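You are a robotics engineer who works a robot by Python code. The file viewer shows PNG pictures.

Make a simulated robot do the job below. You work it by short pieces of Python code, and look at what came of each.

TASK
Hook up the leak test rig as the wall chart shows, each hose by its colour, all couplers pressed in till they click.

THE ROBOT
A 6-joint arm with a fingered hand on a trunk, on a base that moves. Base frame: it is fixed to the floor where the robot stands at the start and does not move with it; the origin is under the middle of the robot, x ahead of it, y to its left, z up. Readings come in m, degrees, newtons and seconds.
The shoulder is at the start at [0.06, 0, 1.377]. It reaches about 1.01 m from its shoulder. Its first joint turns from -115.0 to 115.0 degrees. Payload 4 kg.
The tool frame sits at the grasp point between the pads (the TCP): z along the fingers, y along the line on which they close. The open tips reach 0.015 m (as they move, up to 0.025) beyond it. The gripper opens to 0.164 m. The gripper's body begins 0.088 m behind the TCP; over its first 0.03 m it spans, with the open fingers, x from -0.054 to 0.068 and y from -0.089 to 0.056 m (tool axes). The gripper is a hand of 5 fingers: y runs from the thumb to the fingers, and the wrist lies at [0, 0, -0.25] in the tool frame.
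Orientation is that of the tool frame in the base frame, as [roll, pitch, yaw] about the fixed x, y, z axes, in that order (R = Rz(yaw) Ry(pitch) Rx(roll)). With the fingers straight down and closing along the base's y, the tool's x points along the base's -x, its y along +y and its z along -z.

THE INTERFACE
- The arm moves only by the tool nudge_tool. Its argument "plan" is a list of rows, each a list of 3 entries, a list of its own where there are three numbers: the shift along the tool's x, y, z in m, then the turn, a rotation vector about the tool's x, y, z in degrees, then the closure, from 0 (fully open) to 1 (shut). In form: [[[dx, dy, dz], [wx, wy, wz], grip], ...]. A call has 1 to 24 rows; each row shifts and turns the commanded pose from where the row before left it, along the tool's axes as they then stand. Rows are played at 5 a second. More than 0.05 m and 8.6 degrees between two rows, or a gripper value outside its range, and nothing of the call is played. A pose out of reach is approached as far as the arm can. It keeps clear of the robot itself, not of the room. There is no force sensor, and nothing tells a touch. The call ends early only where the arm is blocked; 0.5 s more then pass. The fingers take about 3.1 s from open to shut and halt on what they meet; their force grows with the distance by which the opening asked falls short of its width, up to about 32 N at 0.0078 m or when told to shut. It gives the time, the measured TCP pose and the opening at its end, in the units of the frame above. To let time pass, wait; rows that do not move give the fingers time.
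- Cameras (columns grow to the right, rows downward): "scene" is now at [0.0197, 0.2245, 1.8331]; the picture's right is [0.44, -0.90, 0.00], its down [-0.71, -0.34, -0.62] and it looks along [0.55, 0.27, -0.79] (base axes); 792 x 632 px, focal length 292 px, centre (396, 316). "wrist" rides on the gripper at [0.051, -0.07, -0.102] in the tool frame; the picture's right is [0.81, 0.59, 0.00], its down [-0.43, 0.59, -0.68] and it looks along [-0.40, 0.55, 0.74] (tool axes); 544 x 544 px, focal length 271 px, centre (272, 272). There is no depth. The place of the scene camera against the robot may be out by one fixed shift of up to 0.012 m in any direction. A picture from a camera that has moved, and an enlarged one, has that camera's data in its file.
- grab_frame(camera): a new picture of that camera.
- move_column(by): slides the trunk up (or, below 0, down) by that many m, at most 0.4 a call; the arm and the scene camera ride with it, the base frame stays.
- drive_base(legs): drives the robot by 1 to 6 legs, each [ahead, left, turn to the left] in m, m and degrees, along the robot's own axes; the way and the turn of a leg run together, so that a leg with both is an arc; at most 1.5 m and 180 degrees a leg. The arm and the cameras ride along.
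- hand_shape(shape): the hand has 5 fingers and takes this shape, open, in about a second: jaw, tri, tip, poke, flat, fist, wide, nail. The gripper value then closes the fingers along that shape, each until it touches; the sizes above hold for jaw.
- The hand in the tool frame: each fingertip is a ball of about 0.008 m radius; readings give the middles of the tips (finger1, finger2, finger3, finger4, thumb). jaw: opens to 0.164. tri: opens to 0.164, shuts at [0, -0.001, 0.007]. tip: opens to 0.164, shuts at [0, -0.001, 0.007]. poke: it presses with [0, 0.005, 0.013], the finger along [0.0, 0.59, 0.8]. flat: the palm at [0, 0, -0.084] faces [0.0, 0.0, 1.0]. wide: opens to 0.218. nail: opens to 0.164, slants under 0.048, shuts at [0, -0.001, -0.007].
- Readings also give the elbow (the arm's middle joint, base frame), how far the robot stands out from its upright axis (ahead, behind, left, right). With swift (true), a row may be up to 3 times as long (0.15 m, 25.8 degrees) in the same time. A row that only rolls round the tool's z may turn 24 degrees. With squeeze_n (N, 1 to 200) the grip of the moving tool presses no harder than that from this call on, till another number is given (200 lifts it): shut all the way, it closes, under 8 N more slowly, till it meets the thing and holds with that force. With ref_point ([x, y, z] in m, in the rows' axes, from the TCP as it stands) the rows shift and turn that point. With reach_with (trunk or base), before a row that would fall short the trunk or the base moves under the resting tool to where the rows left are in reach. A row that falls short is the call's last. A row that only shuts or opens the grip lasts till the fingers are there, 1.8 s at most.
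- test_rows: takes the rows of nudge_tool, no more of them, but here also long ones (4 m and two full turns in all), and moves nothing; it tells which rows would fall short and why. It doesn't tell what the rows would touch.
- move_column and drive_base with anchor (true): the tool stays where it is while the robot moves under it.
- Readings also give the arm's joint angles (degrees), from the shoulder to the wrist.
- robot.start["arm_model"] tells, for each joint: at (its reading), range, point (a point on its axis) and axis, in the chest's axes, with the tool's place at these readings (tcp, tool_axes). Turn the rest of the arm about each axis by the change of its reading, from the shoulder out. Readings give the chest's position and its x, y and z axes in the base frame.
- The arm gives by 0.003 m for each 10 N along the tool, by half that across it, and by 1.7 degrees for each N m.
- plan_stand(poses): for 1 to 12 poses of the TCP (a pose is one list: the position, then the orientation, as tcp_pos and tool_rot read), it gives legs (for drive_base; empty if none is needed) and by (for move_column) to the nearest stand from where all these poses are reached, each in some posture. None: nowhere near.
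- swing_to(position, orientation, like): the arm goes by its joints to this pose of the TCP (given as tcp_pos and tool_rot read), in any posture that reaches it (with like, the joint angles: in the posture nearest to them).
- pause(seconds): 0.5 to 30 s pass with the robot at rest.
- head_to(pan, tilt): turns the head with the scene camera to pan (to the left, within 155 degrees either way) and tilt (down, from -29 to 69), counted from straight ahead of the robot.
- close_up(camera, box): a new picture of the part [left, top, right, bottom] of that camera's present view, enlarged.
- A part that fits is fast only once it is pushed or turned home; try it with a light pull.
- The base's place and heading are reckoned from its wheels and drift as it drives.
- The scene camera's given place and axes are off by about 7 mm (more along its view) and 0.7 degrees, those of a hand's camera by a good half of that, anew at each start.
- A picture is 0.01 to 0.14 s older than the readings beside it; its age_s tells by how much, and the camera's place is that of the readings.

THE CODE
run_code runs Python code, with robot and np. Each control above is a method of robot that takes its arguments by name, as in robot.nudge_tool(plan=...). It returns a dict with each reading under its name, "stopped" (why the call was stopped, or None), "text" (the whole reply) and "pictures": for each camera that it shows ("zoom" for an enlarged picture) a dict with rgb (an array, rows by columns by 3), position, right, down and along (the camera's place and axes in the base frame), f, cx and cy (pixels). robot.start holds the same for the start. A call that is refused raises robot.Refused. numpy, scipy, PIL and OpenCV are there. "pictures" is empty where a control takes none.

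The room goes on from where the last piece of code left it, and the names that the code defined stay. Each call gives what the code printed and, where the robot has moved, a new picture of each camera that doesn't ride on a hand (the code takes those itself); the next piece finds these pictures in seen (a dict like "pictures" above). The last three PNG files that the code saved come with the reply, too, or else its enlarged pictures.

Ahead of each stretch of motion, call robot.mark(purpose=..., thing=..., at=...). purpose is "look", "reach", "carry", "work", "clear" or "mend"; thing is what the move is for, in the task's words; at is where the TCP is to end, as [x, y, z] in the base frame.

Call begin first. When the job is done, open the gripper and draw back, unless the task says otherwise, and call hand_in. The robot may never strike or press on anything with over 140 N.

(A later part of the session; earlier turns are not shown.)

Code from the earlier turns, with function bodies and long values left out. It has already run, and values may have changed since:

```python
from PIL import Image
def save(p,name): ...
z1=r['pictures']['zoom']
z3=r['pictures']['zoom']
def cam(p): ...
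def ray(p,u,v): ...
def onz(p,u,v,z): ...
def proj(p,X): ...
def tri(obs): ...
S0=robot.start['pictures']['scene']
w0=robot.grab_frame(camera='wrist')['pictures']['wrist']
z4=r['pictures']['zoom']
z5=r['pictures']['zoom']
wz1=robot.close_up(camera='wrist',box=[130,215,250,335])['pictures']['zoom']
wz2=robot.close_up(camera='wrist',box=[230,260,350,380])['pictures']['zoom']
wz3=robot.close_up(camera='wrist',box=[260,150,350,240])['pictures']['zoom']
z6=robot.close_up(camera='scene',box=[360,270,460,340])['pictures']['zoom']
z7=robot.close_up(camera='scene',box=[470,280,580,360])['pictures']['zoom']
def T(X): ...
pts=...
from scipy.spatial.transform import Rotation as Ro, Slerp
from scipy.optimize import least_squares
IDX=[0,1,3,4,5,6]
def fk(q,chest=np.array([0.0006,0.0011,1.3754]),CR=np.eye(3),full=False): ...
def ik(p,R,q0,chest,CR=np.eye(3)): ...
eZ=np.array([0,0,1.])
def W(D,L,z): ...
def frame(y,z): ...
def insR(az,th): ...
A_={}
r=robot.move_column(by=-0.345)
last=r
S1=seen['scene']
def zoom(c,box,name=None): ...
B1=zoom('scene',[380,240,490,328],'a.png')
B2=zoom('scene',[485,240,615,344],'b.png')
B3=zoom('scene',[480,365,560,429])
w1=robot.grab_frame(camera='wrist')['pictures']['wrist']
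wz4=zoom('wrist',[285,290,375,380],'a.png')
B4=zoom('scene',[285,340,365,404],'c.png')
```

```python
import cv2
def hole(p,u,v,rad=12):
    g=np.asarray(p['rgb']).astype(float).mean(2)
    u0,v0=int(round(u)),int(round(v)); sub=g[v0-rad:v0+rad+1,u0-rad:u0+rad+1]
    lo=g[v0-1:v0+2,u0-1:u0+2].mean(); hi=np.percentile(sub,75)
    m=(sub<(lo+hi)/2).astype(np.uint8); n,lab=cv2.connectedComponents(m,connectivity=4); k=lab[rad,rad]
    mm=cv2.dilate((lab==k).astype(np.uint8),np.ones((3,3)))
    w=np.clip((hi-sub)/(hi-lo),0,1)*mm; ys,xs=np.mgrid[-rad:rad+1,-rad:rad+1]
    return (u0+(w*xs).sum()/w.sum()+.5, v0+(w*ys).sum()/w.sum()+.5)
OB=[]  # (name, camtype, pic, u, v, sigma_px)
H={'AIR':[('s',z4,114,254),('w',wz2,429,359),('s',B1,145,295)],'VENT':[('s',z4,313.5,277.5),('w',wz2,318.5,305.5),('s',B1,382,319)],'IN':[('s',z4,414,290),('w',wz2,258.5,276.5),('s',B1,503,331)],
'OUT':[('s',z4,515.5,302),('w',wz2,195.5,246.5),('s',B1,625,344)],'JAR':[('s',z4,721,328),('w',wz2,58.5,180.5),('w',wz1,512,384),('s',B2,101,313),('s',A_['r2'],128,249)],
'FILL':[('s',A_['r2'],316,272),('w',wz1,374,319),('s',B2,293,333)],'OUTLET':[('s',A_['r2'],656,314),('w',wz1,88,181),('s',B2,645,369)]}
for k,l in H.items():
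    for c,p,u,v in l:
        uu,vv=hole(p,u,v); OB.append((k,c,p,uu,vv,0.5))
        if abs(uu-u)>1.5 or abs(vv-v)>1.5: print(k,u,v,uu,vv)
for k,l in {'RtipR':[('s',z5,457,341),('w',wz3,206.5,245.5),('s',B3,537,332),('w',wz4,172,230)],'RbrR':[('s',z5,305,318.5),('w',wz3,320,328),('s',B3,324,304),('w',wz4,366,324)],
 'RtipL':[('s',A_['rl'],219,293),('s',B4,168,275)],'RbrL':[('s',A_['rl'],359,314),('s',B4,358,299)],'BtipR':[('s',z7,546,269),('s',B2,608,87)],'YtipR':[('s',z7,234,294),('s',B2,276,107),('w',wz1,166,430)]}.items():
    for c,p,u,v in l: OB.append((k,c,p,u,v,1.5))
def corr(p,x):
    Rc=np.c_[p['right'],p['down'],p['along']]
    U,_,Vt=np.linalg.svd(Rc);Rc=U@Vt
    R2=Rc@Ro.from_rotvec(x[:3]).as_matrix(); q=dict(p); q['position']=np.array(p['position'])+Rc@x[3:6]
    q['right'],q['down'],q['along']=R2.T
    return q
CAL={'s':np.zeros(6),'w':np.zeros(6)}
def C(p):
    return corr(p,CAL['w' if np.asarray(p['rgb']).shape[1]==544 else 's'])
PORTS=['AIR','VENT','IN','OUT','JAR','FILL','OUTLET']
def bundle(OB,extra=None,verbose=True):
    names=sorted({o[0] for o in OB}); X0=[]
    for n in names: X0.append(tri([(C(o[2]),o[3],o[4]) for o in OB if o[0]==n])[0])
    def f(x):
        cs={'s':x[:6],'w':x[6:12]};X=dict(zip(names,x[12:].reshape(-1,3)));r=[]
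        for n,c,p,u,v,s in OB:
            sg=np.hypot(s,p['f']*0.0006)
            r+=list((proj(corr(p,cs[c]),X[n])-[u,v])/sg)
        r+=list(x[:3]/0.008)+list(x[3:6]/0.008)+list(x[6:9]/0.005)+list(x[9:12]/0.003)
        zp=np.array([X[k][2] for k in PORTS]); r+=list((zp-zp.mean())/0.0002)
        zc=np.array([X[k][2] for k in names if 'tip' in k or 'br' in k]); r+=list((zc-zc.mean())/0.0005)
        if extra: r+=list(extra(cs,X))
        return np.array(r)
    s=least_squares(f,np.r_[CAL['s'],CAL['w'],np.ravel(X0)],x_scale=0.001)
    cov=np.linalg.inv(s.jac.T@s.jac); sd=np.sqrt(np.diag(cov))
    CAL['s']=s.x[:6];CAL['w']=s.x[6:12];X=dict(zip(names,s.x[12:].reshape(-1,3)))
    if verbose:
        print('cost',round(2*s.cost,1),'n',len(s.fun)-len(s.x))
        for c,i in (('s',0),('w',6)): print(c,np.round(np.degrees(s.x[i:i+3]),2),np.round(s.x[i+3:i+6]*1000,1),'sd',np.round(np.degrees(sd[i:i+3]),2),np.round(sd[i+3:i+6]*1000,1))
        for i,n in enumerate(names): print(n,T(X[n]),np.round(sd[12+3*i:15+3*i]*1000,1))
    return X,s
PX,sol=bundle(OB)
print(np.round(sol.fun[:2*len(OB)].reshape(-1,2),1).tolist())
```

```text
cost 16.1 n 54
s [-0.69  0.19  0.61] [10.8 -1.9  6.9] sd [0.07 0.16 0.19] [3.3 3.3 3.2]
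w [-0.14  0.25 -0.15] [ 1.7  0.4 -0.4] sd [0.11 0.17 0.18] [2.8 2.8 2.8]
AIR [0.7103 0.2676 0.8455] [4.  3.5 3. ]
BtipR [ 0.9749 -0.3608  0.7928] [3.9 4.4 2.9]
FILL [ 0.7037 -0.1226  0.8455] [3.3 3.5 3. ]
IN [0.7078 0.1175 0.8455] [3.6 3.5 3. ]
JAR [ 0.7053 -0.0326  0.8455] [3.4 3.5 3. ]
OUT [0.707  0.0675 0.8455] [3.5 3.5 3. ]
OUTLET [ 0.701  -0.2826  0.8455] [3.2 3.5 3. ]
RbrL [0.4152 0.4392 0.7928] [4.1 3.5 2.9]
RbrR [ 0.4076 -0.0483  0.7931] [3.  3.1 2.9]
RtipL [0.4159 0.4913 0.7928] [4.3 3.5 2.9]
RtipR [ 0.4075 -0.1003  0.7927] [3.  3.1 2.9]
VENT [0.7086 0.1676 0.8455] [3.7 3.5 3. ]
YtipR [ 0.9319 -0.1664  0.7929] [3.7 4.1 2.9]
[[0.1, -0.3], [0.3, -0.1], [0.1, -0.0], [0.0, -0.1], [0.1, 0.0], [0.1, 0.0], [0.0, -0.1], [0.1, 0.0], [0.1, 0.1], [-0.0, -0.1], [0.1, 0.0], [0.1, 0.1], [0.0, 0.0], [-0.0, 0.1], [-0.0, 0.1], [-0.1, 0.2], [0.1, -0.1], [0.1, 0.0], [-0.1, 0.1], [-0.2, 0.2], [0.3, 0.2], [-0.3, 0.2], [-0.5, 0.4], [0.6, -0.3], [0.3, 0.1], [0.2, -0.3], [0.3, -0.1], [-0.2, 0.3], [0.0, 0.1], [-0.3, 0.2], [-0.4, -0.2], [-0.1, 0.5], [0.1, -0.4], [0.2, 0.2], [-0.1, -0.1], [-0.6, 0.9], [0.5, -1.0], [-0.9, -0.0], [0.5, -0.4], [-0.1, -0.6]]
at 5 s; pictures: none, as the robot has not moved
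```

```python
d=PX['AIR']-PX['OUTLET']; yaw=np.arctan2(d[1],d[0])-np.pi/2; print(np.degrees(yaw))
eD=np.array([np.cos(yaw),np.sin(yaw),0]); eL=np.array([-np.sin(yaw),np.cos(yaw),0])
zt=0.784
for k in PX: print(k,T(PX[k]))
for k,(p,u,v) in pts.items(): print(k,T(onz(C(p),u,v,0.7928)))
for k,(p,u,v) in {'cornerFR':(S0,589,464),'cornerBR':(z7,610,236),'cornerBR2':(B2,674,56),'back':(z6,0,182),'handle':(z3,160,199),'front':(z3,0,312)}.items(): print(k,T(onz(C(p),u,v,zt)))
for k,o in {'bottletop':[(z6,349,189),(w0,303,411)],'jarpipe':[(z7,77,284),(B2,138,19)],'gaugec':[(z4,442,50),(B1,536,45)],'bFL':[(z4,17,358),(wz2,502,298),(B1,30,427)],'bFR':[(A_['r2'],736,443),(B2,723,503)],'bBR':[(A_['r2'],668,91),(B2,618,199)],
  'clampTop':[(A_['r2'],281,83),(B2,244,168)],'chartBR':[(z1,585,496),(S1,595,181)],'chartBL':[(z1,34,444),(S1,431,170)],'chartTR':[(z1,755,185),(S1,666,50)],'blockFL':[(z4,259,305),(B1,315,346)],'corner':[(z7,610,236),(B2,674,56)]}.items():
    X,e=tri([(C(p),u,v) for p,u,v in o]);print(k,T(X),e)
# wireframe overlay of the coupler model
from PIL import ImageDraw
CM=dict(nl=0.0150,nr=0.0034,sl=0.027,sr=0.009,fl=0.010,fr=0.0044)
def rings(tip,n,cm=CM):
    n=n/np.linalg.norm(n);a=np.cross(n,[0.3,0.2,1]);a/=np.linalg.norm(a);b=np.cross(n,a);out=[]
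    for s,r in [(0,cm['nr']*.75),(cm['nl'],cm['nr']),(cm['nl'],cm['sr']),(cm['nl']+cm['sl'],cm['sr']),(cm['nl']+cm['sl'],cm['fr']),(cm['nl']+cm['sl']+cm['fl'],cm['fr'])]:
        out.append([tip-n*s+r*(np.cos(t)*a+np.sin(t)*b) for t in np.linspace(0,2*np.pi,33)])
    return out
def overlay(p,curves,name=None,k=1,crop=None,col=(0,255,0),raw=False):
    im=Image.fromarray(np.asarray(p['rgb']).astype(np.uint8)); c=p if raw else C(p); o=np.zeros(2)
    if crop: im=im.crop(crop); o=np.array(crop[:2])
    if k!=1: im=im.resize((im.width*k,im.height*k),Image.BICUBIC)
    dr=ImageDraw.Draw(im)
    for cu in curves: dr.line([tuple((proj(c,X)-o)*k-.5) for X in cu],fill=col)
    if name: im.save(name)
    return im
rg=rings(PX['RtipR'],PX['RtipR']-PX['RbrR'])
overlay(wz4,rg,'a.png',3,(140,180,400,370)); overlay(B3,rg,'b.png',3,(300,250,560,380))
```

```text
16.831203384699343
AIR [0.7057 0.2796 0.8455]
BtipR [ 0.9809 -0.3442  0.7928]
FILL [ 0.7057 -0.1107  0.8455]
IN [0.7057 0.1295 0.8455]
JAR [ 0.7057 -0.0206  0.8455]
OUT [0.7058 0.0795 0.8455]
OUTLET [ 0.7057 -0.2707  0.8455]
RbrL [0.4077 0.4462 0.7928]
RbrR [ 0.4084 -0.0414  0.7931]
RtipL [0.4075 0.4983 0.7928]
RtipR [ 0.4091 -0.0934  0.7927]
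VENT [0.7057 0.1795 0.8455]
YtipR [ 0.9346 -0.1506  0.7929]
Ytip_L [0.9461 0.4396 0.7928]
Ybr_L [0.9458 0.3876 0.7928]
Btip_L [0.98   0.2471 0.7928]
Bbr_L [0.9789 0.195  0.7928]
Ytip_R [ 0.9349 -0.1522  0.7928]
Ybr_R [ 0.935  -0.0989  0.7928]
Btip_R [ 0.9824 -0.3452  0.7928]
Bbr_R [ 0.9812 -0.2925  0.7928]
Rtip_R [ 0.4088 -0.0932  0.7928]
Rbr_R [ 0.4086 -0.0417  0.7928]
Rtip_L [0.4073 0.4981 0.7928]
Rbr_L [0.4077 0.4454 0.7928]
cornerFR [ 0.3715 -0.3878  0.784 ]
cornerBR [ 1.0233 -0.3943  0.784 ]
cornerBR2 [ 1.0251 -0.3959  0.784 ]
back [1.0229 0.5172 0.784 ]
handle [0.4884 0.4149 0.784 ]
front [0.3658 0.5316 0.784 ]
bottletop [0.8309 0.2813 1.0189] [array([-1.5,  2.5]), array([-0.3,  0.4])]
jarpipe [ 0.8114 -0.0199  0.9382] [array([-0.5, -0.2]), array([0.6, 0.2])]
gaugec [0.801  0.1296 0.9181] [array([-0.1, -0. ]), array([0.1, 0. ])]
bFL [0.6674 0.324  0.7969] [array([ 0.2, -1. ]), array([ 0.6, -0.6]), array([ 0.3, -0.1])]
bFR [ 0.6653 -0.3178  0.8029] [array([-0.5, -0.4]), array([0.5, 0.3])]
bBR [ 0.8736 -0.3194  0.8014] [array([0.8, 0.5]), array([-0.8, -0.4])]
clampTop [ 0.8129 -0.0985  0.851 ] [array([-0.2, -0.1]), array([0.2, 0.1])]
chartBR [ 1.0274 -0.2684  1.0284] [array([0.2, 0.1]), array([-0.1, -0. ])]
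chartBL [1.0288 0.2277 1.0273] [array([1.3, 0.1]), array([-0.4, -0. ])]
chartTR [ 1.0338 -0.2695  1.3243] [array([-0.8, -0.2]), array([0.3, 0. ])]
blockFL [0.6853 0.2055 0.847 ] [array([-1.3, -0.1]), array([1.6, 0.1])]
corner [ 1.0191 -0.3919  0.7886] [array([0.3, 0.2]), array([-0.3, -0.1])]
at 5 s; pictures: a.png, b.png
```

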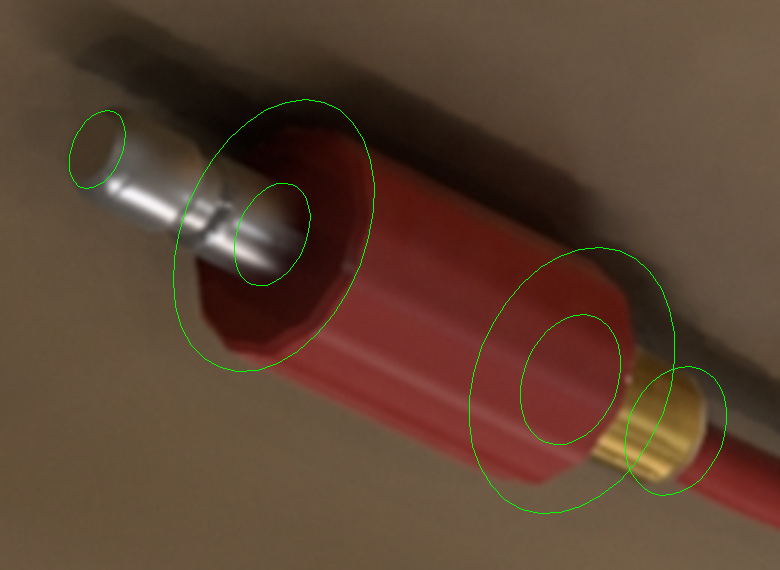

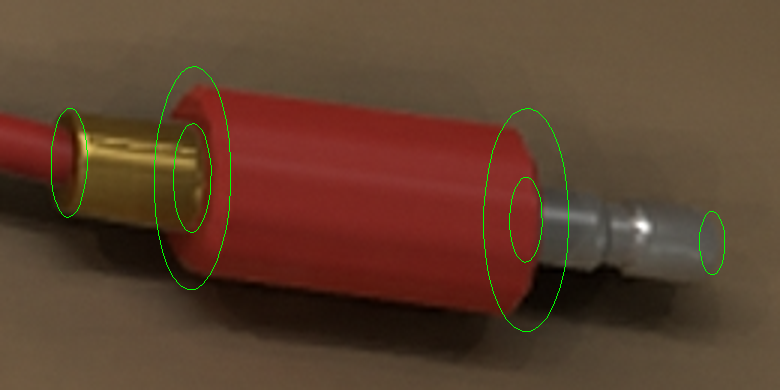

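```python
from scipy.interpolate import CubicSpline, PchipInterpolator
from scipy.spatial.transform import RotationSpline
CM=dict(nl=0.016,nr=0.003,sl=0.026,sr=0.0075,fl=0.0098,fr=0.004)
zt=0.7853
def pose(r): return np.array(r['tcp_pos'],float),Ro.from_euler('xyz',r['tool_rot'],degrees=True).as_matrix()
def chest(r): return np.array(r['chest position']),np.array(r['chest axes']).T
CMD=[np.array([0.3596,-0.1362,0.8711]),Ro.from_euler('xyz',[180,0,180],degrees=True).as_matrix(),0.0]
def rows_from(poses,start=None):
    p0,R0=(start or CMD)[:2];rows=[]
    for p,R,g in poses:
        rows.append([list(map(float,R0.T@(p-p0))),list(map(float,np.degrees(Ro.from_matrix(R0.T@R).as_rotvec()))),float(np.clip(g,0,1))]);p0,R0=p,R
    return rows
def timed(fun,vmax=0.035,wmax=7.0,gmax=0.064,nmin=2,acc=0.25):
    # fun(s) -> (p,R,g) ; sample evenly in 'effort' with soft start and stop
    ss=np.linspace(0,1,201);Pz=[fun(s) for s in ss];c=[0]
    for a,b in zip(Pz[:-1],Pz[1:]):
        c.append(c[-1]+max(np.linalg.norm(b[0]-a[0])/vmax,np.degrees(Ro.from_matrix(a[1].T@b[1]).magnitude())/wmax,abs(b[2]-a[2])/gmax,1e-6))
    c=np.array(c);n=max(nmin,int(np.ceil(c[-1]+2.5))); na=min(2.5,n/2)
    t=np.linspace(0,n,401);v=np.minimum(1,np.minimum(t,n-t)/na);e=np.cumsum(v);e=(e-e[0])/(e[-1]-e[0])*c[-1]
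    return [fun(float(np.interp(np.interp(i,t,e),c,ss))) for i in range(1,n+1)]
def spline(keys,start=None):
    K=[tuple(start or CMD)]+[tuple(k) for k in keys]
    t=[0]
    for a,b in zip(K[:-1],K[1:]): t.append(t[-1]+max(np.linalg.norm(b[0]-a[0])/0.035,np.degrees(Ro.from_matrix(a[1].T@b[1]).magnitude())/7,0.3)**0.7)
    t=np.array(t)/t[-1]
    ps=PchipInterpolator(t,np.array([k[0] for k in K])); gs=PchipInterpolator(t,[k[2] for k in K])
    rv=[np.zeros(3)]
    sl=Slerp(t,Ro.from_matrix(np.array([k[1] for k in K])))
    return lambda s:(ps(s),sl(np.clip(s,0,1)).as_matrix(),float(gs(s)))
LOG=[]
def play(poses,quiet=False,**kw):
    global last
    for i in range(0,len(poses),24):
        ch=poses[i:i+24]; r=robot.nudge_tool(plan=rows_from(ch),**kw); last=r
        CMD[0],CMD[1],CMD[2]=np.array(ch[-1][0]),np.array(ch[-1][1]),ch[-1][2]
        if r['stopped']: print('STOPPED',r['stopped'],r['text']); break
    p,R=pose(r); LOG.append(r)
    if not quiet: status()
    return r
def status():
    r=last;p,R=pose(r)
    print('t',r['time_s'],'tcp',T(p),'err mm',np.round(T(p-CMD[0])*1000,1),'deg',np.round(np.degrees(Ro.from_matrix(CMD[1].T@R).as_rotvec()),2),'gap',r['finger_gap'],'q',r['joint angles'],'chest',r['chest position'])
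    ft=np.array(r['fingertips']);print(' tips r',np.round(np.hypot(ft[:,0],ft[:,1])*1000,1),'z',np.round(ft[:,2]*1000,1),'az',np.round(np.degrees(np.arctan2(ft[:,1],ft[:,0]))))
def check(poses,q0=None,every=1):
    q=np.array(last['joint angles']) if q0 is None else q0;ch,CR=chest(last)
    for i,(p,R,g) in enumerate(poses):
        q,e=ik(p,R,q,ch,CR)
        if i%every==0 or i==len(poses)-1 or e>1: print(i,T(p),np.round(q[IDX]),round(e,1),round(g,2))
    return q
def pickR(n,alpha,tilt=0,roll=0):
    # hand pointing down, tool azimuth alpha along n; tilt>0 turns the fingers toward the nipple, roll about n
    n=np.array(n,float);n[2]=0;n/=np.linalg.norm(n)
    R=np.c_[n,np.cross(-eZ,n),-eZ]@Ro.from_euler('z',-alpha,degrees=True).as_matrix()
    return Ro.from_rotvec(n*np.radians(roll)).as_matrix()@Ro.from_rotvec(np.cross(-eZ,n)*np.radians(tilt)).as_matrix()@R
nR=PX['RtipR']-PX['RbrR'];nR[2]=0;nR/=np.linalg.norm(nR)
cen=PX['RtipR']-nR*(0.016+0.0305)
R1=pickR(nR,-126)
hov=np.array([cen[0],cen[1],zt+0.055])
path=timed(spline([((CMD[0]+hov)/2+[0,0,0.012],Slerp([0,1],Ro.from_matrix([CMD[1],R1]))(0.55).as_matrix(),0.36),(hov,R1,0.66)]))
check(path,every=2); print(robot.test_rows(plan=rows_from(path))['text'])
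```

```text
0 [ 0.3065 -0.2313  0.8711] [  24.   -3.  139.    0.   44. -114.] 0.0 0.01
2 [ 0.3199 -0.2072  0.8708] [  19.   -4.  140.    0.   44. -106.] 0.0 0.11
4 [ 0.3378 -0.1747  0.8696] [ 12.  -4. 140.   0.  43. -96.] 0.0 0.24
6 [ 0.357  -0.14    0.8677] [  5.  -3. 140.   0.  43. -85.] 0.0 0.36
8 [ 0.3776 -0.1028  0.8609] [ -2.  -1. 139.   0.  42. -75.] 0.0 0.49
10 [ 0.3991 -0.0638  0.8473] [ -9.   3. 137.   0.  40. -64.] 0.0 0.61
12 [ 0.4084 -0.0469  0.8403] [-12.   5. 136.   0.  39. -60.] 0.0 0.66
every row is in reach
fingertips at the last pose, as now bent (base frame): [[0.314, 0.073, 0.833], [0.376, 0.159, 0.833], [0.477, 0.126, 0.833], [0.476, 0.02, 0.833], [0.375, -0.013, 0.833]]
at 5 s; pictures: scene
```

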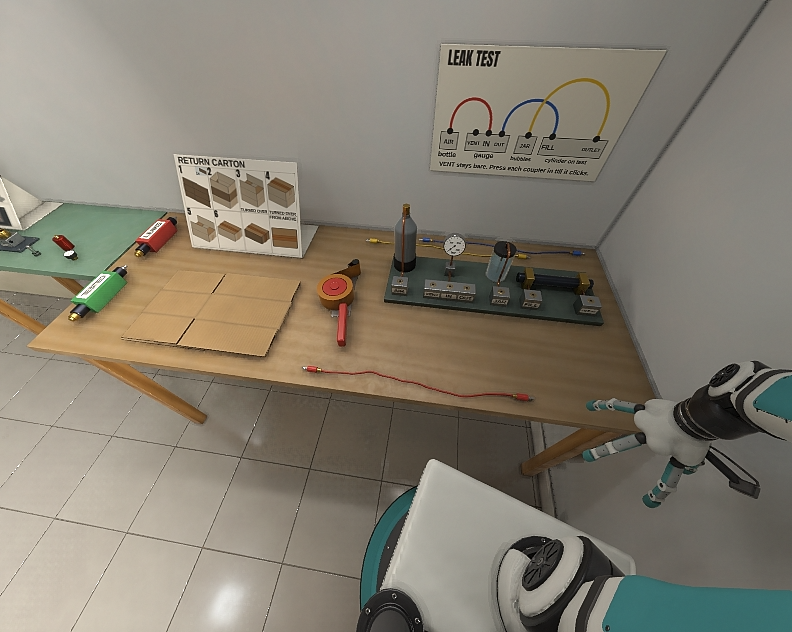

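```python
robot.mark(purpose='reach',thing='red hose, right coupler',at=[float(cen[0]),float(cen[1]),zt+0.024])
play(path)
w2=robot.grab_frame(camera='wrist')['pictures']['wrist']; overlay(w2,rings(PX['RtipR'],nR,CM),'a.png',2)
u,v=proj(C(S1),hov+[0,0,0.03]); B5=zoom('scene',[u-75,v-60,u+75,v+60],'b.png')
```

```text
t 8.6 tcp [ 0.4077 -0.0453  0.8399] err mm [-0.7  1.6 -0.4] deg [-0.1  -0.1  -0.02] gap 0.0551 q [-12.0, 4.4, 0.0, 136.5, 0.1, 39.1, -59.8] chest [0.0012, 0.0007, 1.0325]
 tips r [36.1 36.7 35.7 36.1 34.7] z [7.1 6.5 6.9 6.  7.3] az [ -18.   55.  125. -163.  -91.]
at 9 s; pictures: scene, a.png, b.png
```

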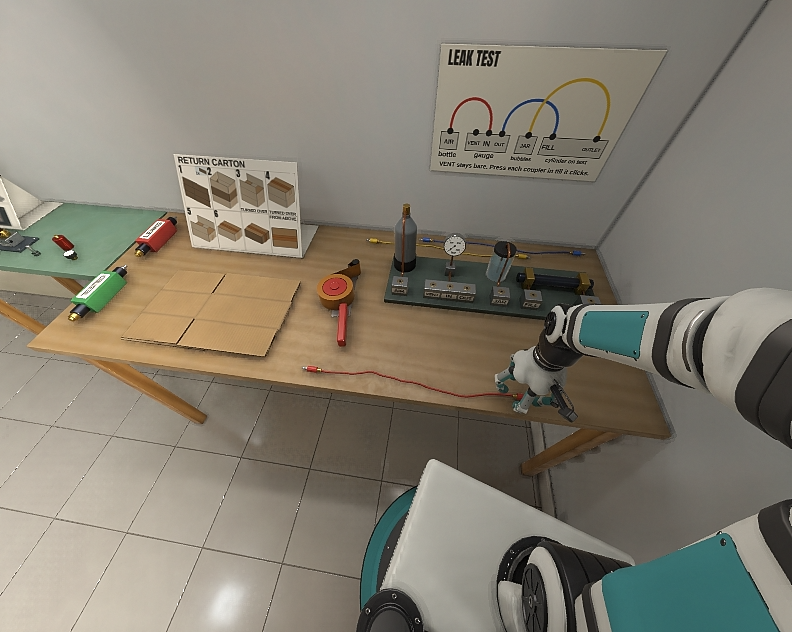

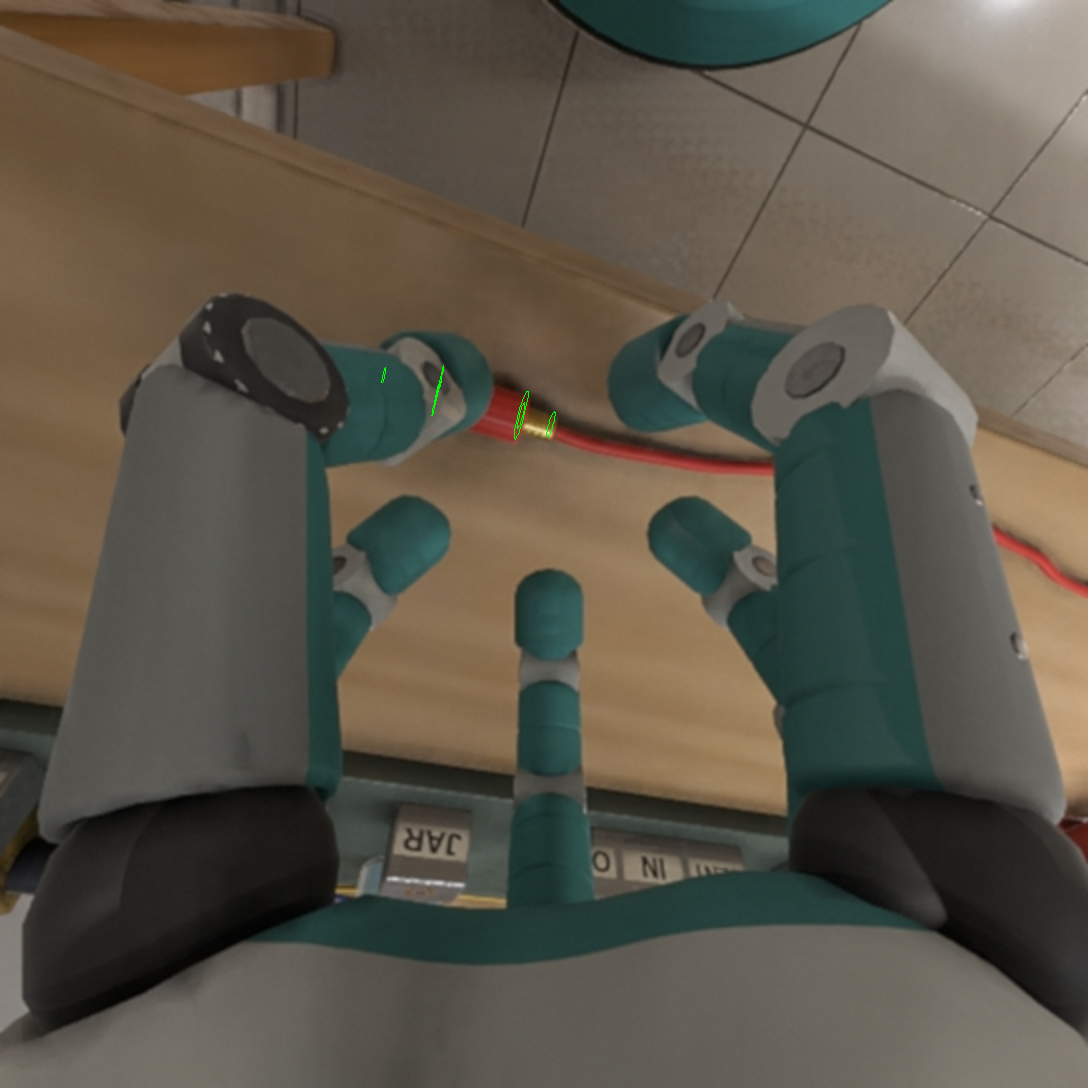

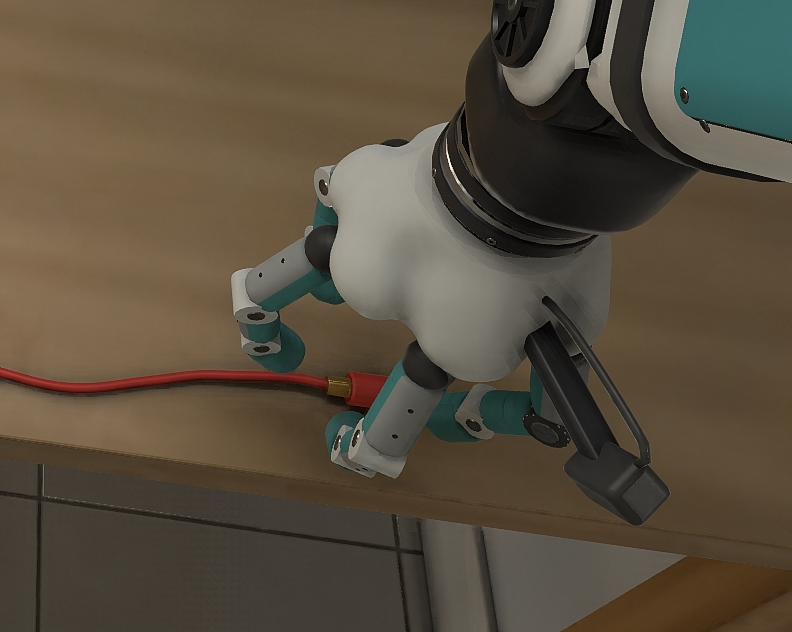

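```python
pt,Rt=pose(last)
def intool(X): return Rt.T@(X-pt)
def onfinger(p,u,v,az,off):
    c=C(p);o=intool(c['position']);d=Rt.T@ray(c,u,v);er=np.array([np.cos(np.radians(az)),np.sin(np.radians(az)),0]);et=np.array([-er[1],er[0],0])
    sg=np.sign(o@et);X=o+d*((sg*off-o@et)/(d@et));return np.round([X@er*1000,X[2]*1000],1)
for off in (0.007,0.009):
  print('off',off)
  for nm,p,u,v,az in [('f2 tip',w2,345,267.5,54),('f2 DIP',w2,381.5,284,54),('f4 DIP',w2,168.5,284,198),('f1 DIP',w2,345.5,169.5,-18),('f1 PIP',w2,407.5,184.5,-18),('th DIP',w2,218,188.5,-90),('th PIP',w2,143,180,-90),
    ('s f2 PIP',B5,256,316,54),('s f2 DIP',B5,262,349,54),('s th PIP',B5,545,430,-90),('s th DIP',B5,473,423,-90),('s f3 PIP',B5,322,187,126)]:
    print(nm,onfinger(p,u,v,az,0 if 'tip' in nm else off))
for nm,p,u,v,az in [('s f2 base',B5,322,247,54),('s f1 base',B5,425,366,-18)]: print(nm,onfinger(p,u,v,az,0))
ft=[[0.0356*np.cos(np.radians(a)),0.0356*np.sin(np.radians(a)),0.007] for a in (-18,54,126,198,270)]
def ball(p,X,r):
    c=C(p);d=X-c['position'];d/=np.linalg.norm(d);a=np.cross(d,c['down']);a/=np.linalg.norm(a);b=np.cross(d,a)
    return [X+r*(np.cos(t)*a+np.sin(t)*b) for t in np.linspace(0,2*np.pi,33)]
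wz5=zoom('wrist',[170,150,380,360])
overlay(wz5,[ball(wz5,pt+Rt@np.array(f),0.008) for f in ft]+rings(PX['RtipR'],nR,CM),'a.png',2)
overlay(B5,[ball(B5,pt+Rt@np.array(f),0.008) for f in ft]+rings(PX['RtipR'],nR,CM),'b.png',3,(220,250,580,500))
```

```text
off 0.007
f2 tip [43.5  8.6]
f2 DIP [56.9 -6.7]
f4 DIP [50.3 -9.1]
f1 DIP [54.5 -8.9]
f1 PIP [ 66.  -40.9]
th DIP [43.6 -5.6]
th PIP [ 64.6 -36.6]
s f2 PIP [ 58.1 -30.8]
s f2 DIP [46.9  0.6]
s th PIP [ 67.8 -38. ]
s th DIP [ 48.4 -10.1]
s f3 PIP [ 61.8 -36.7]
off 0.009
f2 tip [43.5  8.6]
f2 DIP [54.7 -9.3]
f4 DIP [ 48.3 -11.6]
f1 DIP [ 55.2 -13.3]
f1 PIP [ 66.1 -43.8]
th DIP [ 44.8 -10.1]
th PIP [ 64.8 -39.6]
s f2 PIP [ 59.4 -34.8]
s f2 DIP [48.3 -3.6]
s th PIP [ 67.4 -41.1]
s th DIP [ 48.1 -13.4]
s f3 PIP [ 60.1 -40.4]
s f2 base [ 46.3 -84.4]
s f1 base [ 52.4 -92.5]
at 9 s; pictures: a.png, b.png
```

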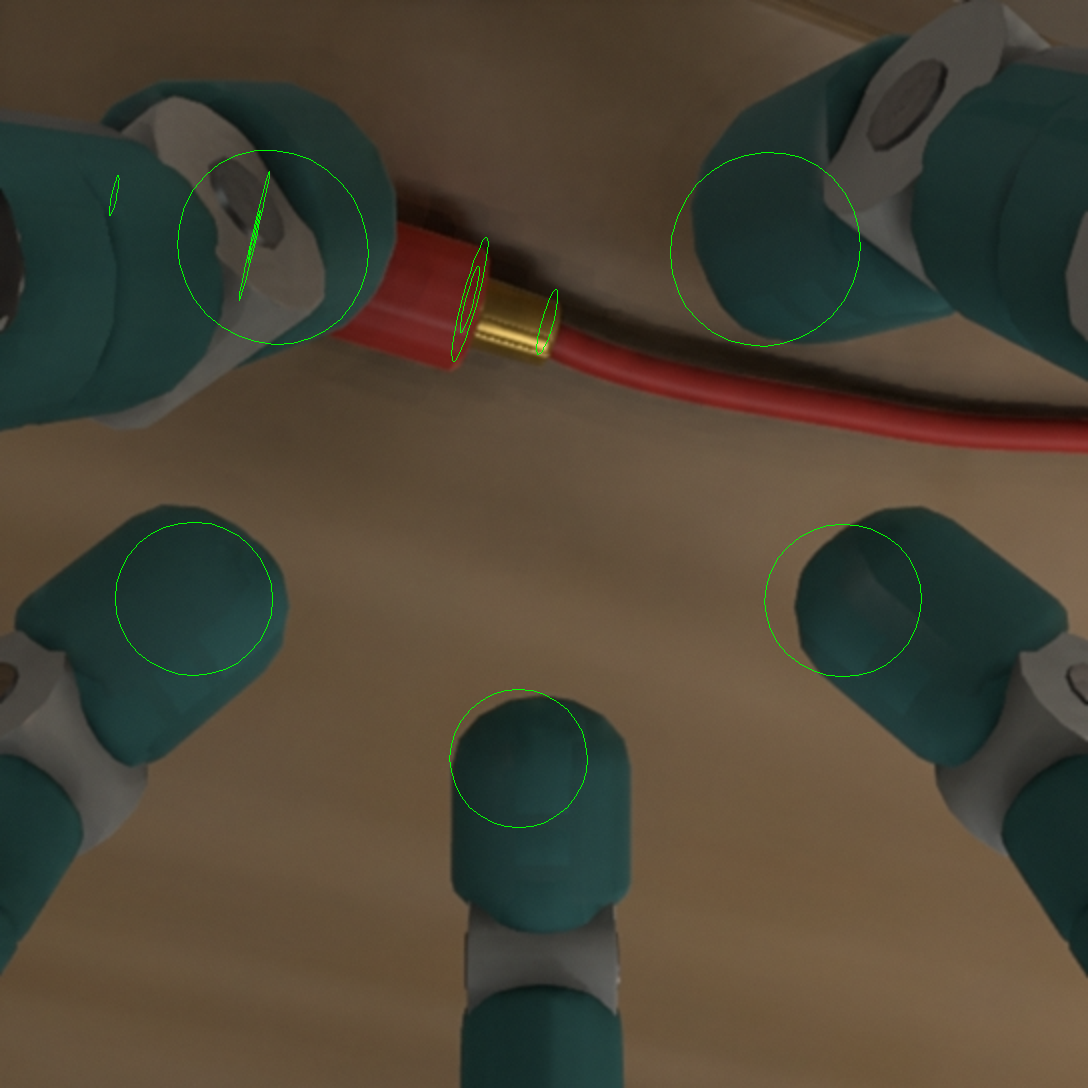

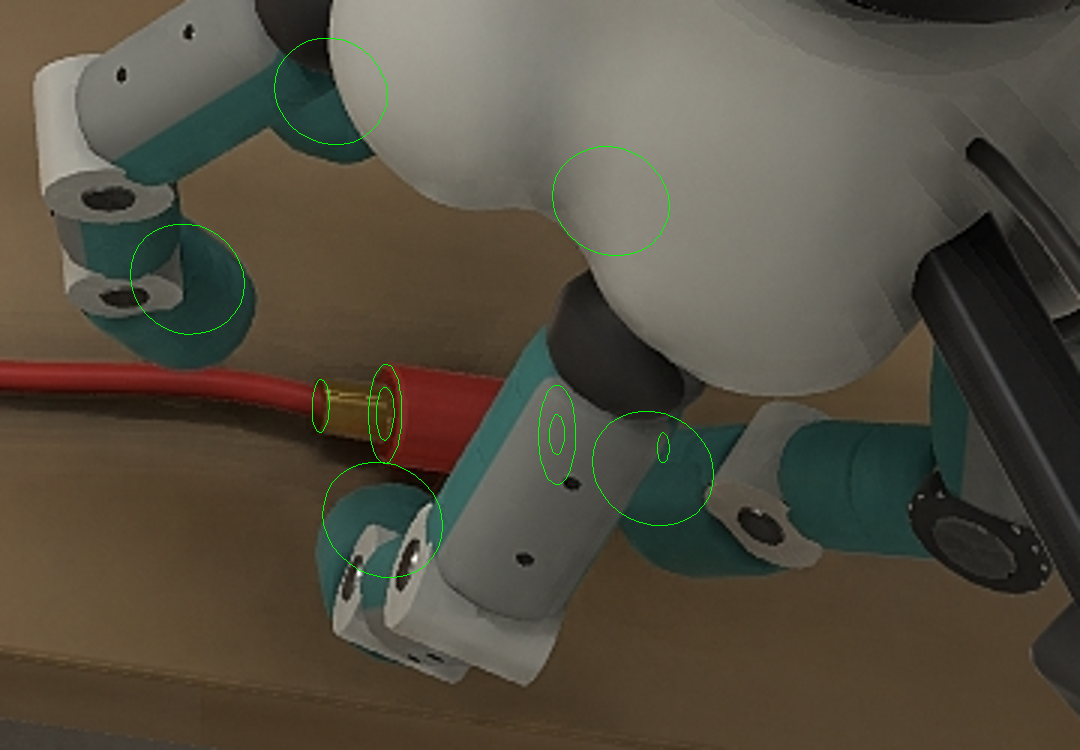

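```python
f1=zoom('wrist',[110,135,240,305],'a.png'); f2=zoom('wrist',[305,135,435,305],'b.png')
u,v=proj(C(S1),pt+[0,0,0.02]); f3=zoom('scene',[u-42,v-36,u+42,v+30],'c.png')
R_hov=last
```

```text
at 9 s; pictures: a.png, b.png, c.png
```

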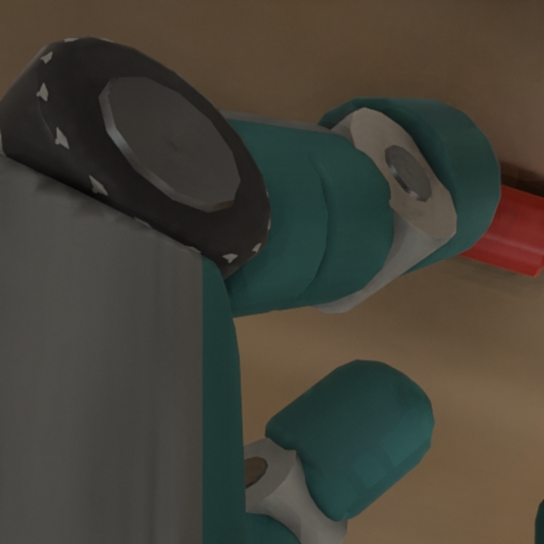

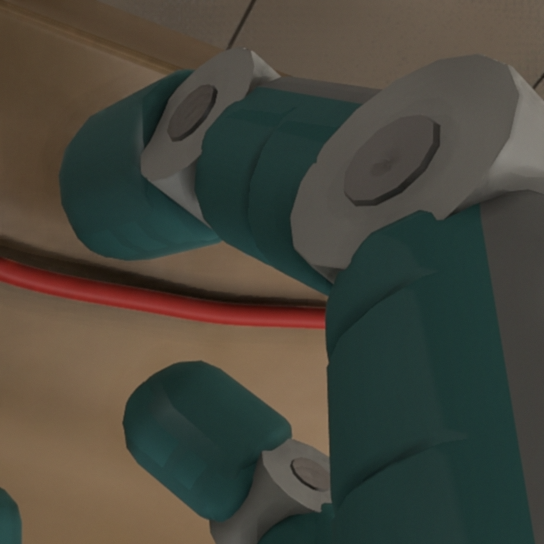

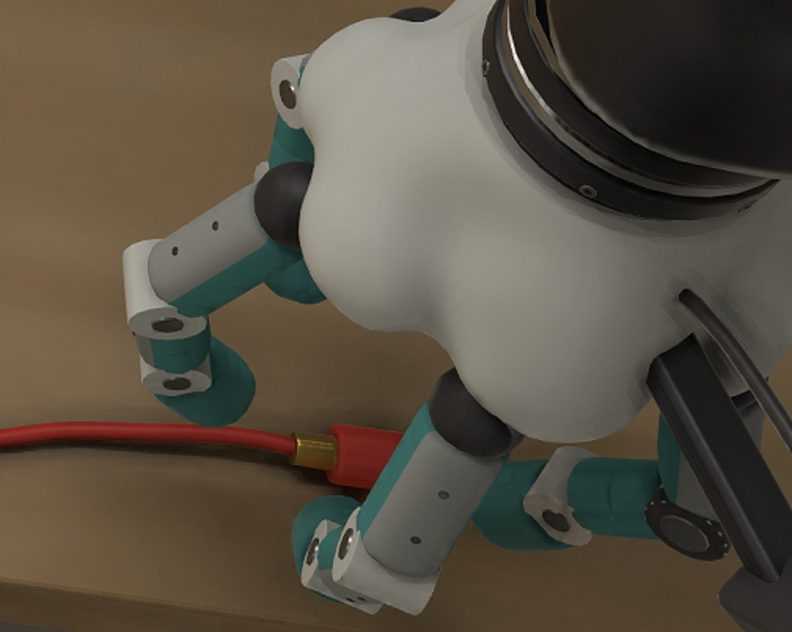

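```python
FO=[('w',f1,410,172,-90,'tD'),('w',f1,174,143,-90,'tP'),('w',f2,190,112,-18,'D'),('w',f2,389,159,-18,'P'),('w',f2,310,473,54,'D'),('w',w2,167.5,283,198,'D'),
    ('s',f3,168,326,54,'P'),('s',f3,176,384,54,'D'),('s',f3,345,545,-18,'P'),('s',f3,313,552,-18,'D'),('s',f3,287,95,126,'P'),('s',f3,554,520,-90,'tD'),('s',f3,683,535,-90,'tP')]
pH,RH=pose(R_hov)
def fing_res(cs,X):
    # joint discs: same radius/height for all fingers; solve them linearly inside
    out=[]
    for kind in 'DP':
        A=[];b=[]
        for c,p,u,v,az,k in FO:
            if k[-1]!=kind: continue
            cc=corr(p,cs[c]);o=RH.T@(cc['position']-pH);d=RH.T@ray(cc,u,v)
            er=np.array([np.cos(np.radians(az)),np.sin(np.radians(az)),0]);et=np.array([-er[1],er[0],0]);et=et*np.sign(o@et)
            M=np.eye(3)-np.outer(d,d);Bm=np.c_[er,[0,0,1],et*(k[0]!='t'),et*(k[0]=='t')]
            A.append(M@Bm);b.append(M@o)
        A=np.vstack(A);b=np.concatenate(b);x=np.linalg.lstsq(A,b,rcond=None)[0];fing_res.x[kind]=x
        out+=list((A@x-b)/0.0004)
    return out
fing_res.x={}
OB+= [('RbrR','s',f3,296,448,1.5),('RbrR','w',wz5,276.5,165,1.5)]
PX,sol=bundle(OB,fing_res); print(fing_res.x); print(np.round(fing_res(CAL,PX),1))
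```

```text
cost 349.7 n 97
s [-0.75  0.4   0.88] [11.4 -8.  12.4] sd [0.06 0.08 0.09] [0.9 1.9 2.5]
w [-0.08  0.03  0.07] [-0.7  3.2  2. ] sd [0.06 0.07 0.09] [0.2 1.9 2.1]
AIR [0.7125 0.2764 0.8454] [1.2 1.  3. ]
BtipR [ 0.9835 -0.3481  0.7928] [2.  1.5 2.9]
FILL [ 0.7105 -0.1134  0.8454] [1.1 0.8 3. ]
IN [0.7117 0.1265 0.8454] [1.1 0.8 3. ]
JAR [ 0.7109 -0.0235  0.8454] [1.  0.7 3. ]
OUT [0.7115 0.0765 0.8454] [1.  0.8 3. ]
OUTLET [ 0.7096 -0.2733  0.8454] [1.2 0.8 3. ]
RbrL [0.4161 0.4444 0.7929] [1.2 0.9 2.9]
RbrR [ 0.4137 -0.0426  0.7932] [0.4 0.3 2.8]
RtipL [0.4162 0.4965 0.7929] [1.3 1.  2.9]
RtipR [ 0.4143 -0.0944  0.7927] [0.5 0.4 2.9]
VENT [0.712  0.1764 0.8454] [1.1 0.9 3. ]
YtipR [ 0.9385 -0.1545  0.7929] [1.5 1.3 2.9]
{'D': array([ 0.04863525, -0.01362899,  0.00842609,  0.00598327]), 'P': array([ 0.06265499, -0.04622216,  0.00916814,  0.00928029])}
[ -1.6 -10.4   2.   -3.2   2.5  -1.3  -0.6  -0.4   0.4   2.8   3.5   1.2
  -1.6  -5.   -0.8  -3.4   3.7  -1.6   1.6  -7.3   0.2  -0.1   2.9  -0.3
   3.7   1.5  -1.6   1.4   1.7   0.8   0.7   1.1   0.5  -0.    2.   -0.1
   0.1   4.3   0.7]
at 9 s; pictures: none, as the robot has not moved
```

```python
def fing_res(cs,X):
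    out=[]
    for kind in 'DP':
        azs=sorted({o[4] for o in FO if o[5][-1]==kind});A=[];b=[]
        for c,p,u,v,az,k in FO:
            if k[-1]!=kind: continue
            cc=corr(p,cs[c]);o=RH.T@(cc['position']-pH);d=RH.T@ray(cc,u,v)
            er=np.array([np.cos(np.radians(az)),np.sin(np.radians(az)),0]);et=np.array([-er[1],er[0],0]);et=et*np.sign(o@et)
            M=np.eye(3)-np.outer(d,d);Bm=np.zeros((3,2*len(azs)+2));j=azs.index(az);Bm[:,2*j]=er;Bm[2,2*j+1]=1;Bm[:,-1 if k[0]=='t' else -2]=et
            A.append(M@Bm);b.append(M@o)
        A=np.vstack(A);b=np.concatenate(b);x=np.linalg.lstsq(A,b,rcond=None)[0];fing_res.x[kind]=(azs,np.round(x*1000,1))
        out+=list((A@x-b)/0.0005)
    cc=corr(wz5,cs['w'])
    for X_,u in [([0.0356*np.cos(np.radians(126)),0.0356*np.sin(np.radians(126)),0.007],270.6),([-0.0065,0.0089,0.007],270.8),([0.0169,-0.0233,0.007],272)]:
        out.append((proj(cc,pH+RH@np.array(X_))[0]-u)/2.0)
    return out
fing_res.x={}
PX,sol=bundle(OB,fing_res); print(fing_res.x); print(np.round(fing_res(CAL,PX),1))
```

```text
cost 21.1 n 100
s [-0.7   0.3   0.76] [10.7 -6.6 10.4] sd [0.06 0.09 0.11] [1.1 2.  2.5]
w [-0.15  0.12 -0.02] [-0.2  2.9  1.9] sd [0.06 0.08 0.1 ] [0.3 2.  2.1]
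AIR [0.7116 0.2786 0.8456] [1.3 1.1 3. ]
BtipR [ 0.9846 -0.3462  0.7928] [2.  1.7 2.9]
FILL [ 0.7103 -0.1117  0.8456] [1.1 0.9 3. ]
IN [0.7111 0.1284 0.8456] [1.1 1.  3. ]
JAR [ 0.7106 -0.0217  0.8456] [1.  0.9 3. ]
OUT [0.711  0.0784 0.8456] [1.1 0.9 3. ]
OUTLET [ 0.7098 -0.2718  0.8456] [1.2 0.9 3. ]
RbrL [0.4142 0.4461 0.7929] [1.4 1.  2.9]
RbrR [ 0.413  -0.0417  0.7932] [0.5 0.4 2.9]
RtipL [0.4141 0.4982 0.7929] [1.5 1.1 2.9]
RtipR [ 0.4137 -0.0935  0.7927] [0.5 0.5 2.9]
VENT [0.7112 0.1785 0.8456] [1.2 1.  3. ]
YtipR [ 0.939  -0.1524  0.793 ] [1.6 1.5 2.9]
{'D': ([-90, -18, 54, 198], array([ 45.1, -17.2,  50.5, -10.9,  51.1, -11.7,  51.1, -12.1,   7.7,
         8.6])), 'P': ([-90, -18, 54, 126], array([ 63.9, -48.9,  62. , -43.1,  61.6, -43. ,  63. , -43.1,   8.3,
        11.8]))}
[ 0.1 -0.   0.1  0.1  0.  -0.   0.1 -0.2  0.2  0.   0.  -0.  -0.3  0.3
 -0.2 -0.   0.3  0.  -0.1  0.  -0.1  0.   0.   0.   0.1 -0.1  0.1  0.
 -0.  -0.  -0.1 -0.1 -0.1 -0.  -0.  -0.  -0.  -0.  -0.  -0.4 -0.1  0.3]
at 9 s; pictures: none, as the robot has not moved
```

```python
AZ=np.radians([-18,54,126,198,270])
def r2g(r): return 1-(r-0.008)*2/0.164
def g2r(g): return (1-g)*0.082+0.008
def tips(p,R,g): r=g2r(g); return np.array([p+R@np.array([r*np.cos(a),r*np.sin(a),0.007]) for a in AZ])
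def pinch_pose(X,R,r):  # TCP that puts the middle between fingers 2 and 3 at X, for tip radius r
    return X-R@np.array([0,0.809*r,0.007])
nR=PX['RtipR']-PX['RbrR'];nR[2]=0;nR/=np.linalg.norm(nR)
Rg=pickR(nR,-90,45)
Xp=PX['RtipR']-nR*(0.016+0.026+0.007);Xp[2]=zt+0.009
ph=pinch_pose(Xp+[0,0,0.018],Rg,0.030)
path=timed(spline([(ph,Rg,r2g(0.030))]))
check(path,every=2); print([round(tips(*x)[:,2].min()-zt-0.008,3) for x in path]); print(robot.test_rows(plan=rows_from(path))['text'])
for az in (0,12,-15):
  for k in ('IN','AIR','OUTLET'):
    Ri=frame(-(-eZ),np.sin(np.radians(45))*(np.cos(np.radians(az))*eD+np.sin(np.radians(az))*eL)-np.cos(np.radians(45))*eZ)
    q,e=ik(pinch_pose(PX[k]+[0,0,0.033],Ri,0.021),Ri,[-20,30,0,100,0,-20,0],chest(last)[0]);print(az,k,np.round(q[IDX]),round(e,1))
```

```text
0 [ 0.4086 -0.0472  0.8402] [-13.   5. 136.  -2.  39. -58.] 0.0 0.66
2 [ 0.4094 -0.0489  0.8391] [-18.   7. 135. -14.  42. -50.] 0.0 0.67
4 [ 0.4106 -0.0512  0.8377] [-25.  10. 134. -27.  46. -42.] 0.0 0.69
6 [ 0.4117 -0.0535  0.8363] [-31.  14. 133. -38.  52. -36.] 0.0 0.71
8 [ 0.4128 -0.0558  0.835 ] [-36.  18. 132. -47.  57. -32.] 0.0 0.73
10 [ 0.4132 -0.0567  0.8344] [-38.  20. 132. -50.  59. -30.] 0.0 0.73
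[np.float64(0.039), np.float64(0.037), np.float64(0.034), np.float64(0.03), np.float64(0.027), np.float64(0.025), np.float64(0.023), np.float64(0.021), np.float64(0.02), np.float64(0.019), np.float64(0.019)]
every row is in reach
fingertips at the last pose, as now bent (base frame): [[0.382, 0.043, 0.838], [0.386, 0.073, 0.809], [0.426, 0.086, 0.809], [0.447, 0.064, 0.838], [0.42, 0.037, 0.854]]
0 IN [-34.  26. 113.  75. -13. -62.] 0.0
0 AIR [-50.  34. 100. 103. -23. -80.] 0.0
0 OUTLET [ 12.  31. 105. -97. -20.  76.] 0.0
12 IN [-30.  26. 115.   7.  -5.  -6.] 0.0
12 AIR [-46.  32. 104.  92. -12. -80.] 0.0
12 OUTLET [  16.   34.  100. -107.  -31.   75.] 0.0
-15 IN [-40.  29. 109.  98. -26. -70.] 0.0
-15 AIR [-53.  39.  92. 114. -37. -77.] 0.0
-15 OUTLET [  7.  29. 108. -69.  -7.  62.] 0.0
at 9 s; pictures: scene
```

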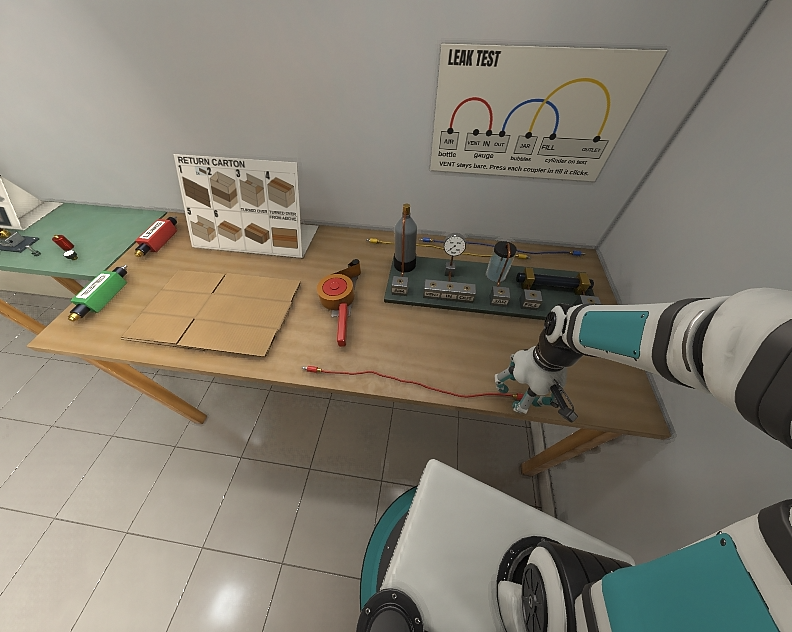

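```python
robot.mark(purpose='reach',thing='red hose, right coupler',at=[float(x) for x in pinch_pose(Xp,Rg,0.021)])
play(path)
w3=robot.grab_frame(camera='wrist')['pictures']['wrist']; overlay(w3,rings(PX['RtipR'],nR,CM),'a.png',2)
u,v=proj(C(S1),Xp+[0,0,0.02]); B6=zoom('scene',[u-50,v-40,u+50,v+40]); overlay(B6,rings(PX['RtipR'],nR,CM),'b.png')
```

```text
t 10.9 tcp [ 0.4129 -0.0562  0.8334] err mm [-0.3  0.5 -1. ] deg [0.1  0.08 0.22] gap 0.044 q [-38.0, 19.5, 0.0, 132.7, -50.5, 59.3, -30.4] chest [0.0013, 0.0019, 1.031]
 tips r [29.  29.9 29.8 29.6 30.1] z [7.3 7.6 7.1 7.3 5.9] az [ -16.   54.  126. -162.  -91.]
at 11 s; pictures: scene, a.png, b.png
```

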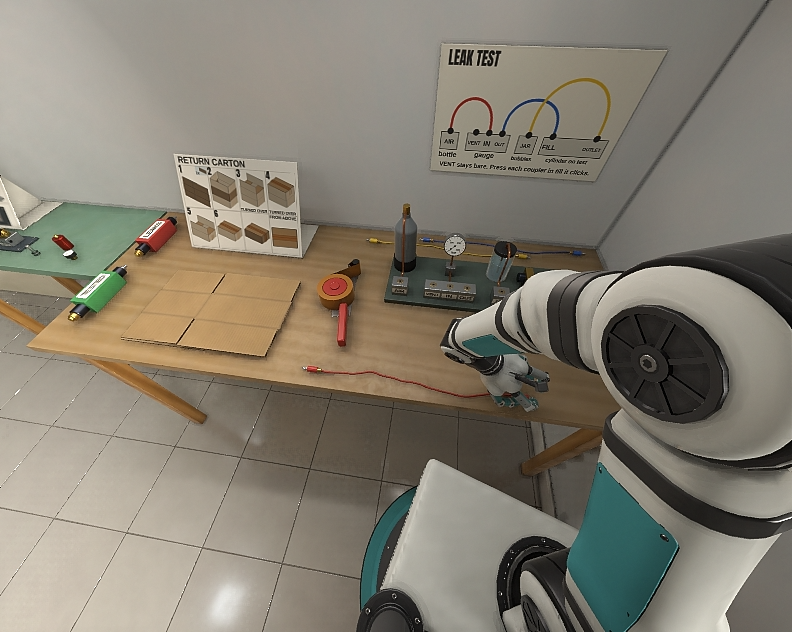

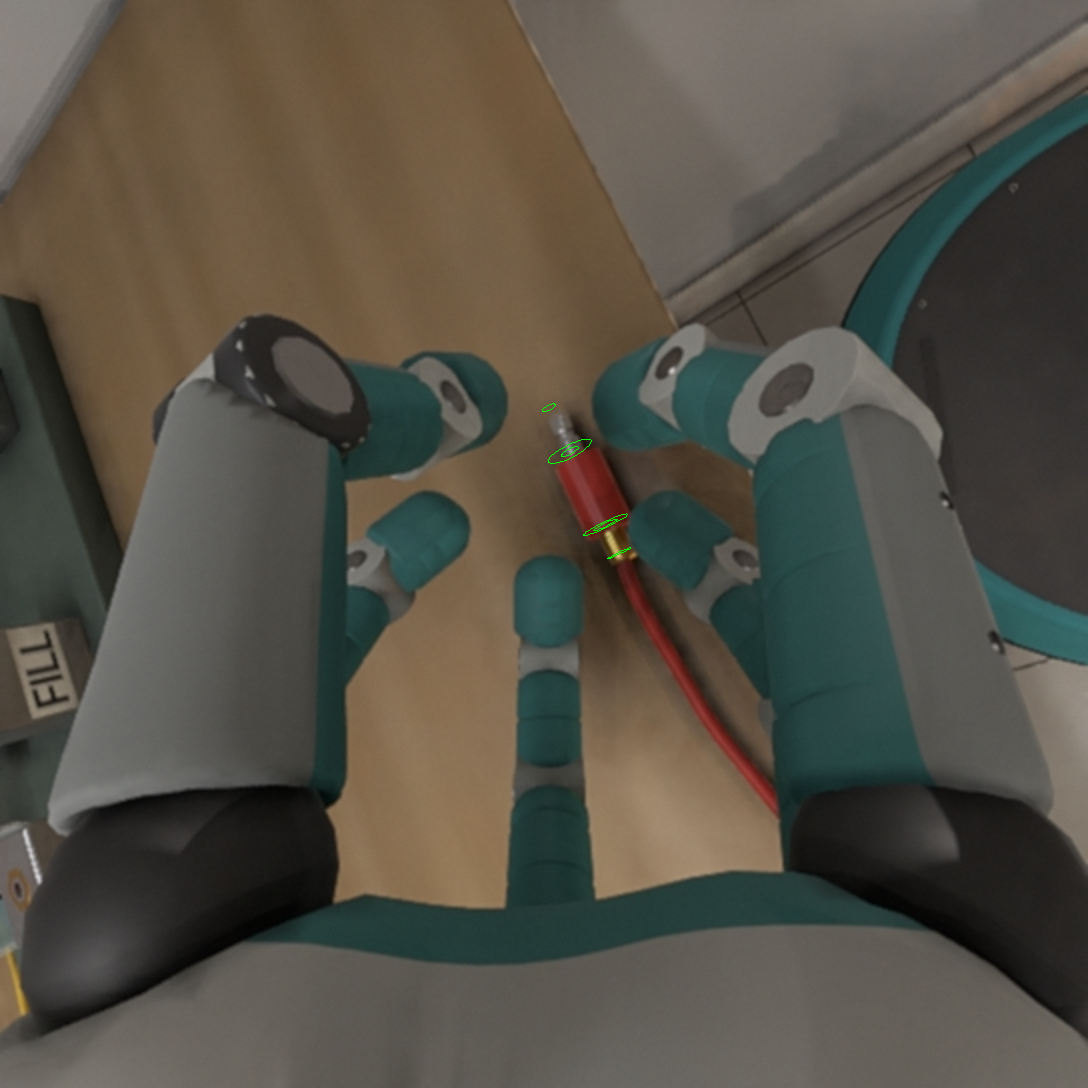

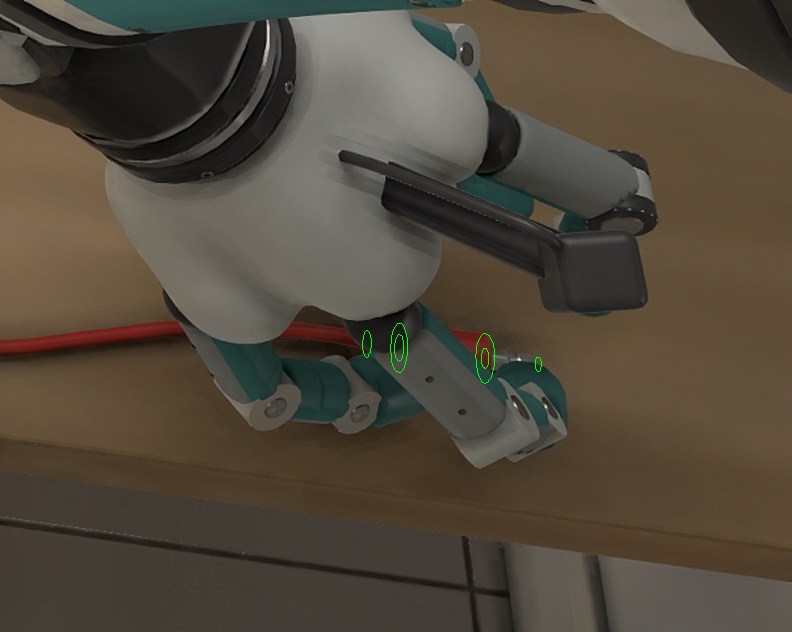

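```python
wz6=zoom('wrist',[247,195,347,295]); overlay(wz6,rings(PX['RtipR'],nR,CM),'a.png',2)
wz7=zoom('wrist',[0,400,90,490],'b.png')
R_t=last
```

```text
at 11 s; pictures: a.png, b.png
```

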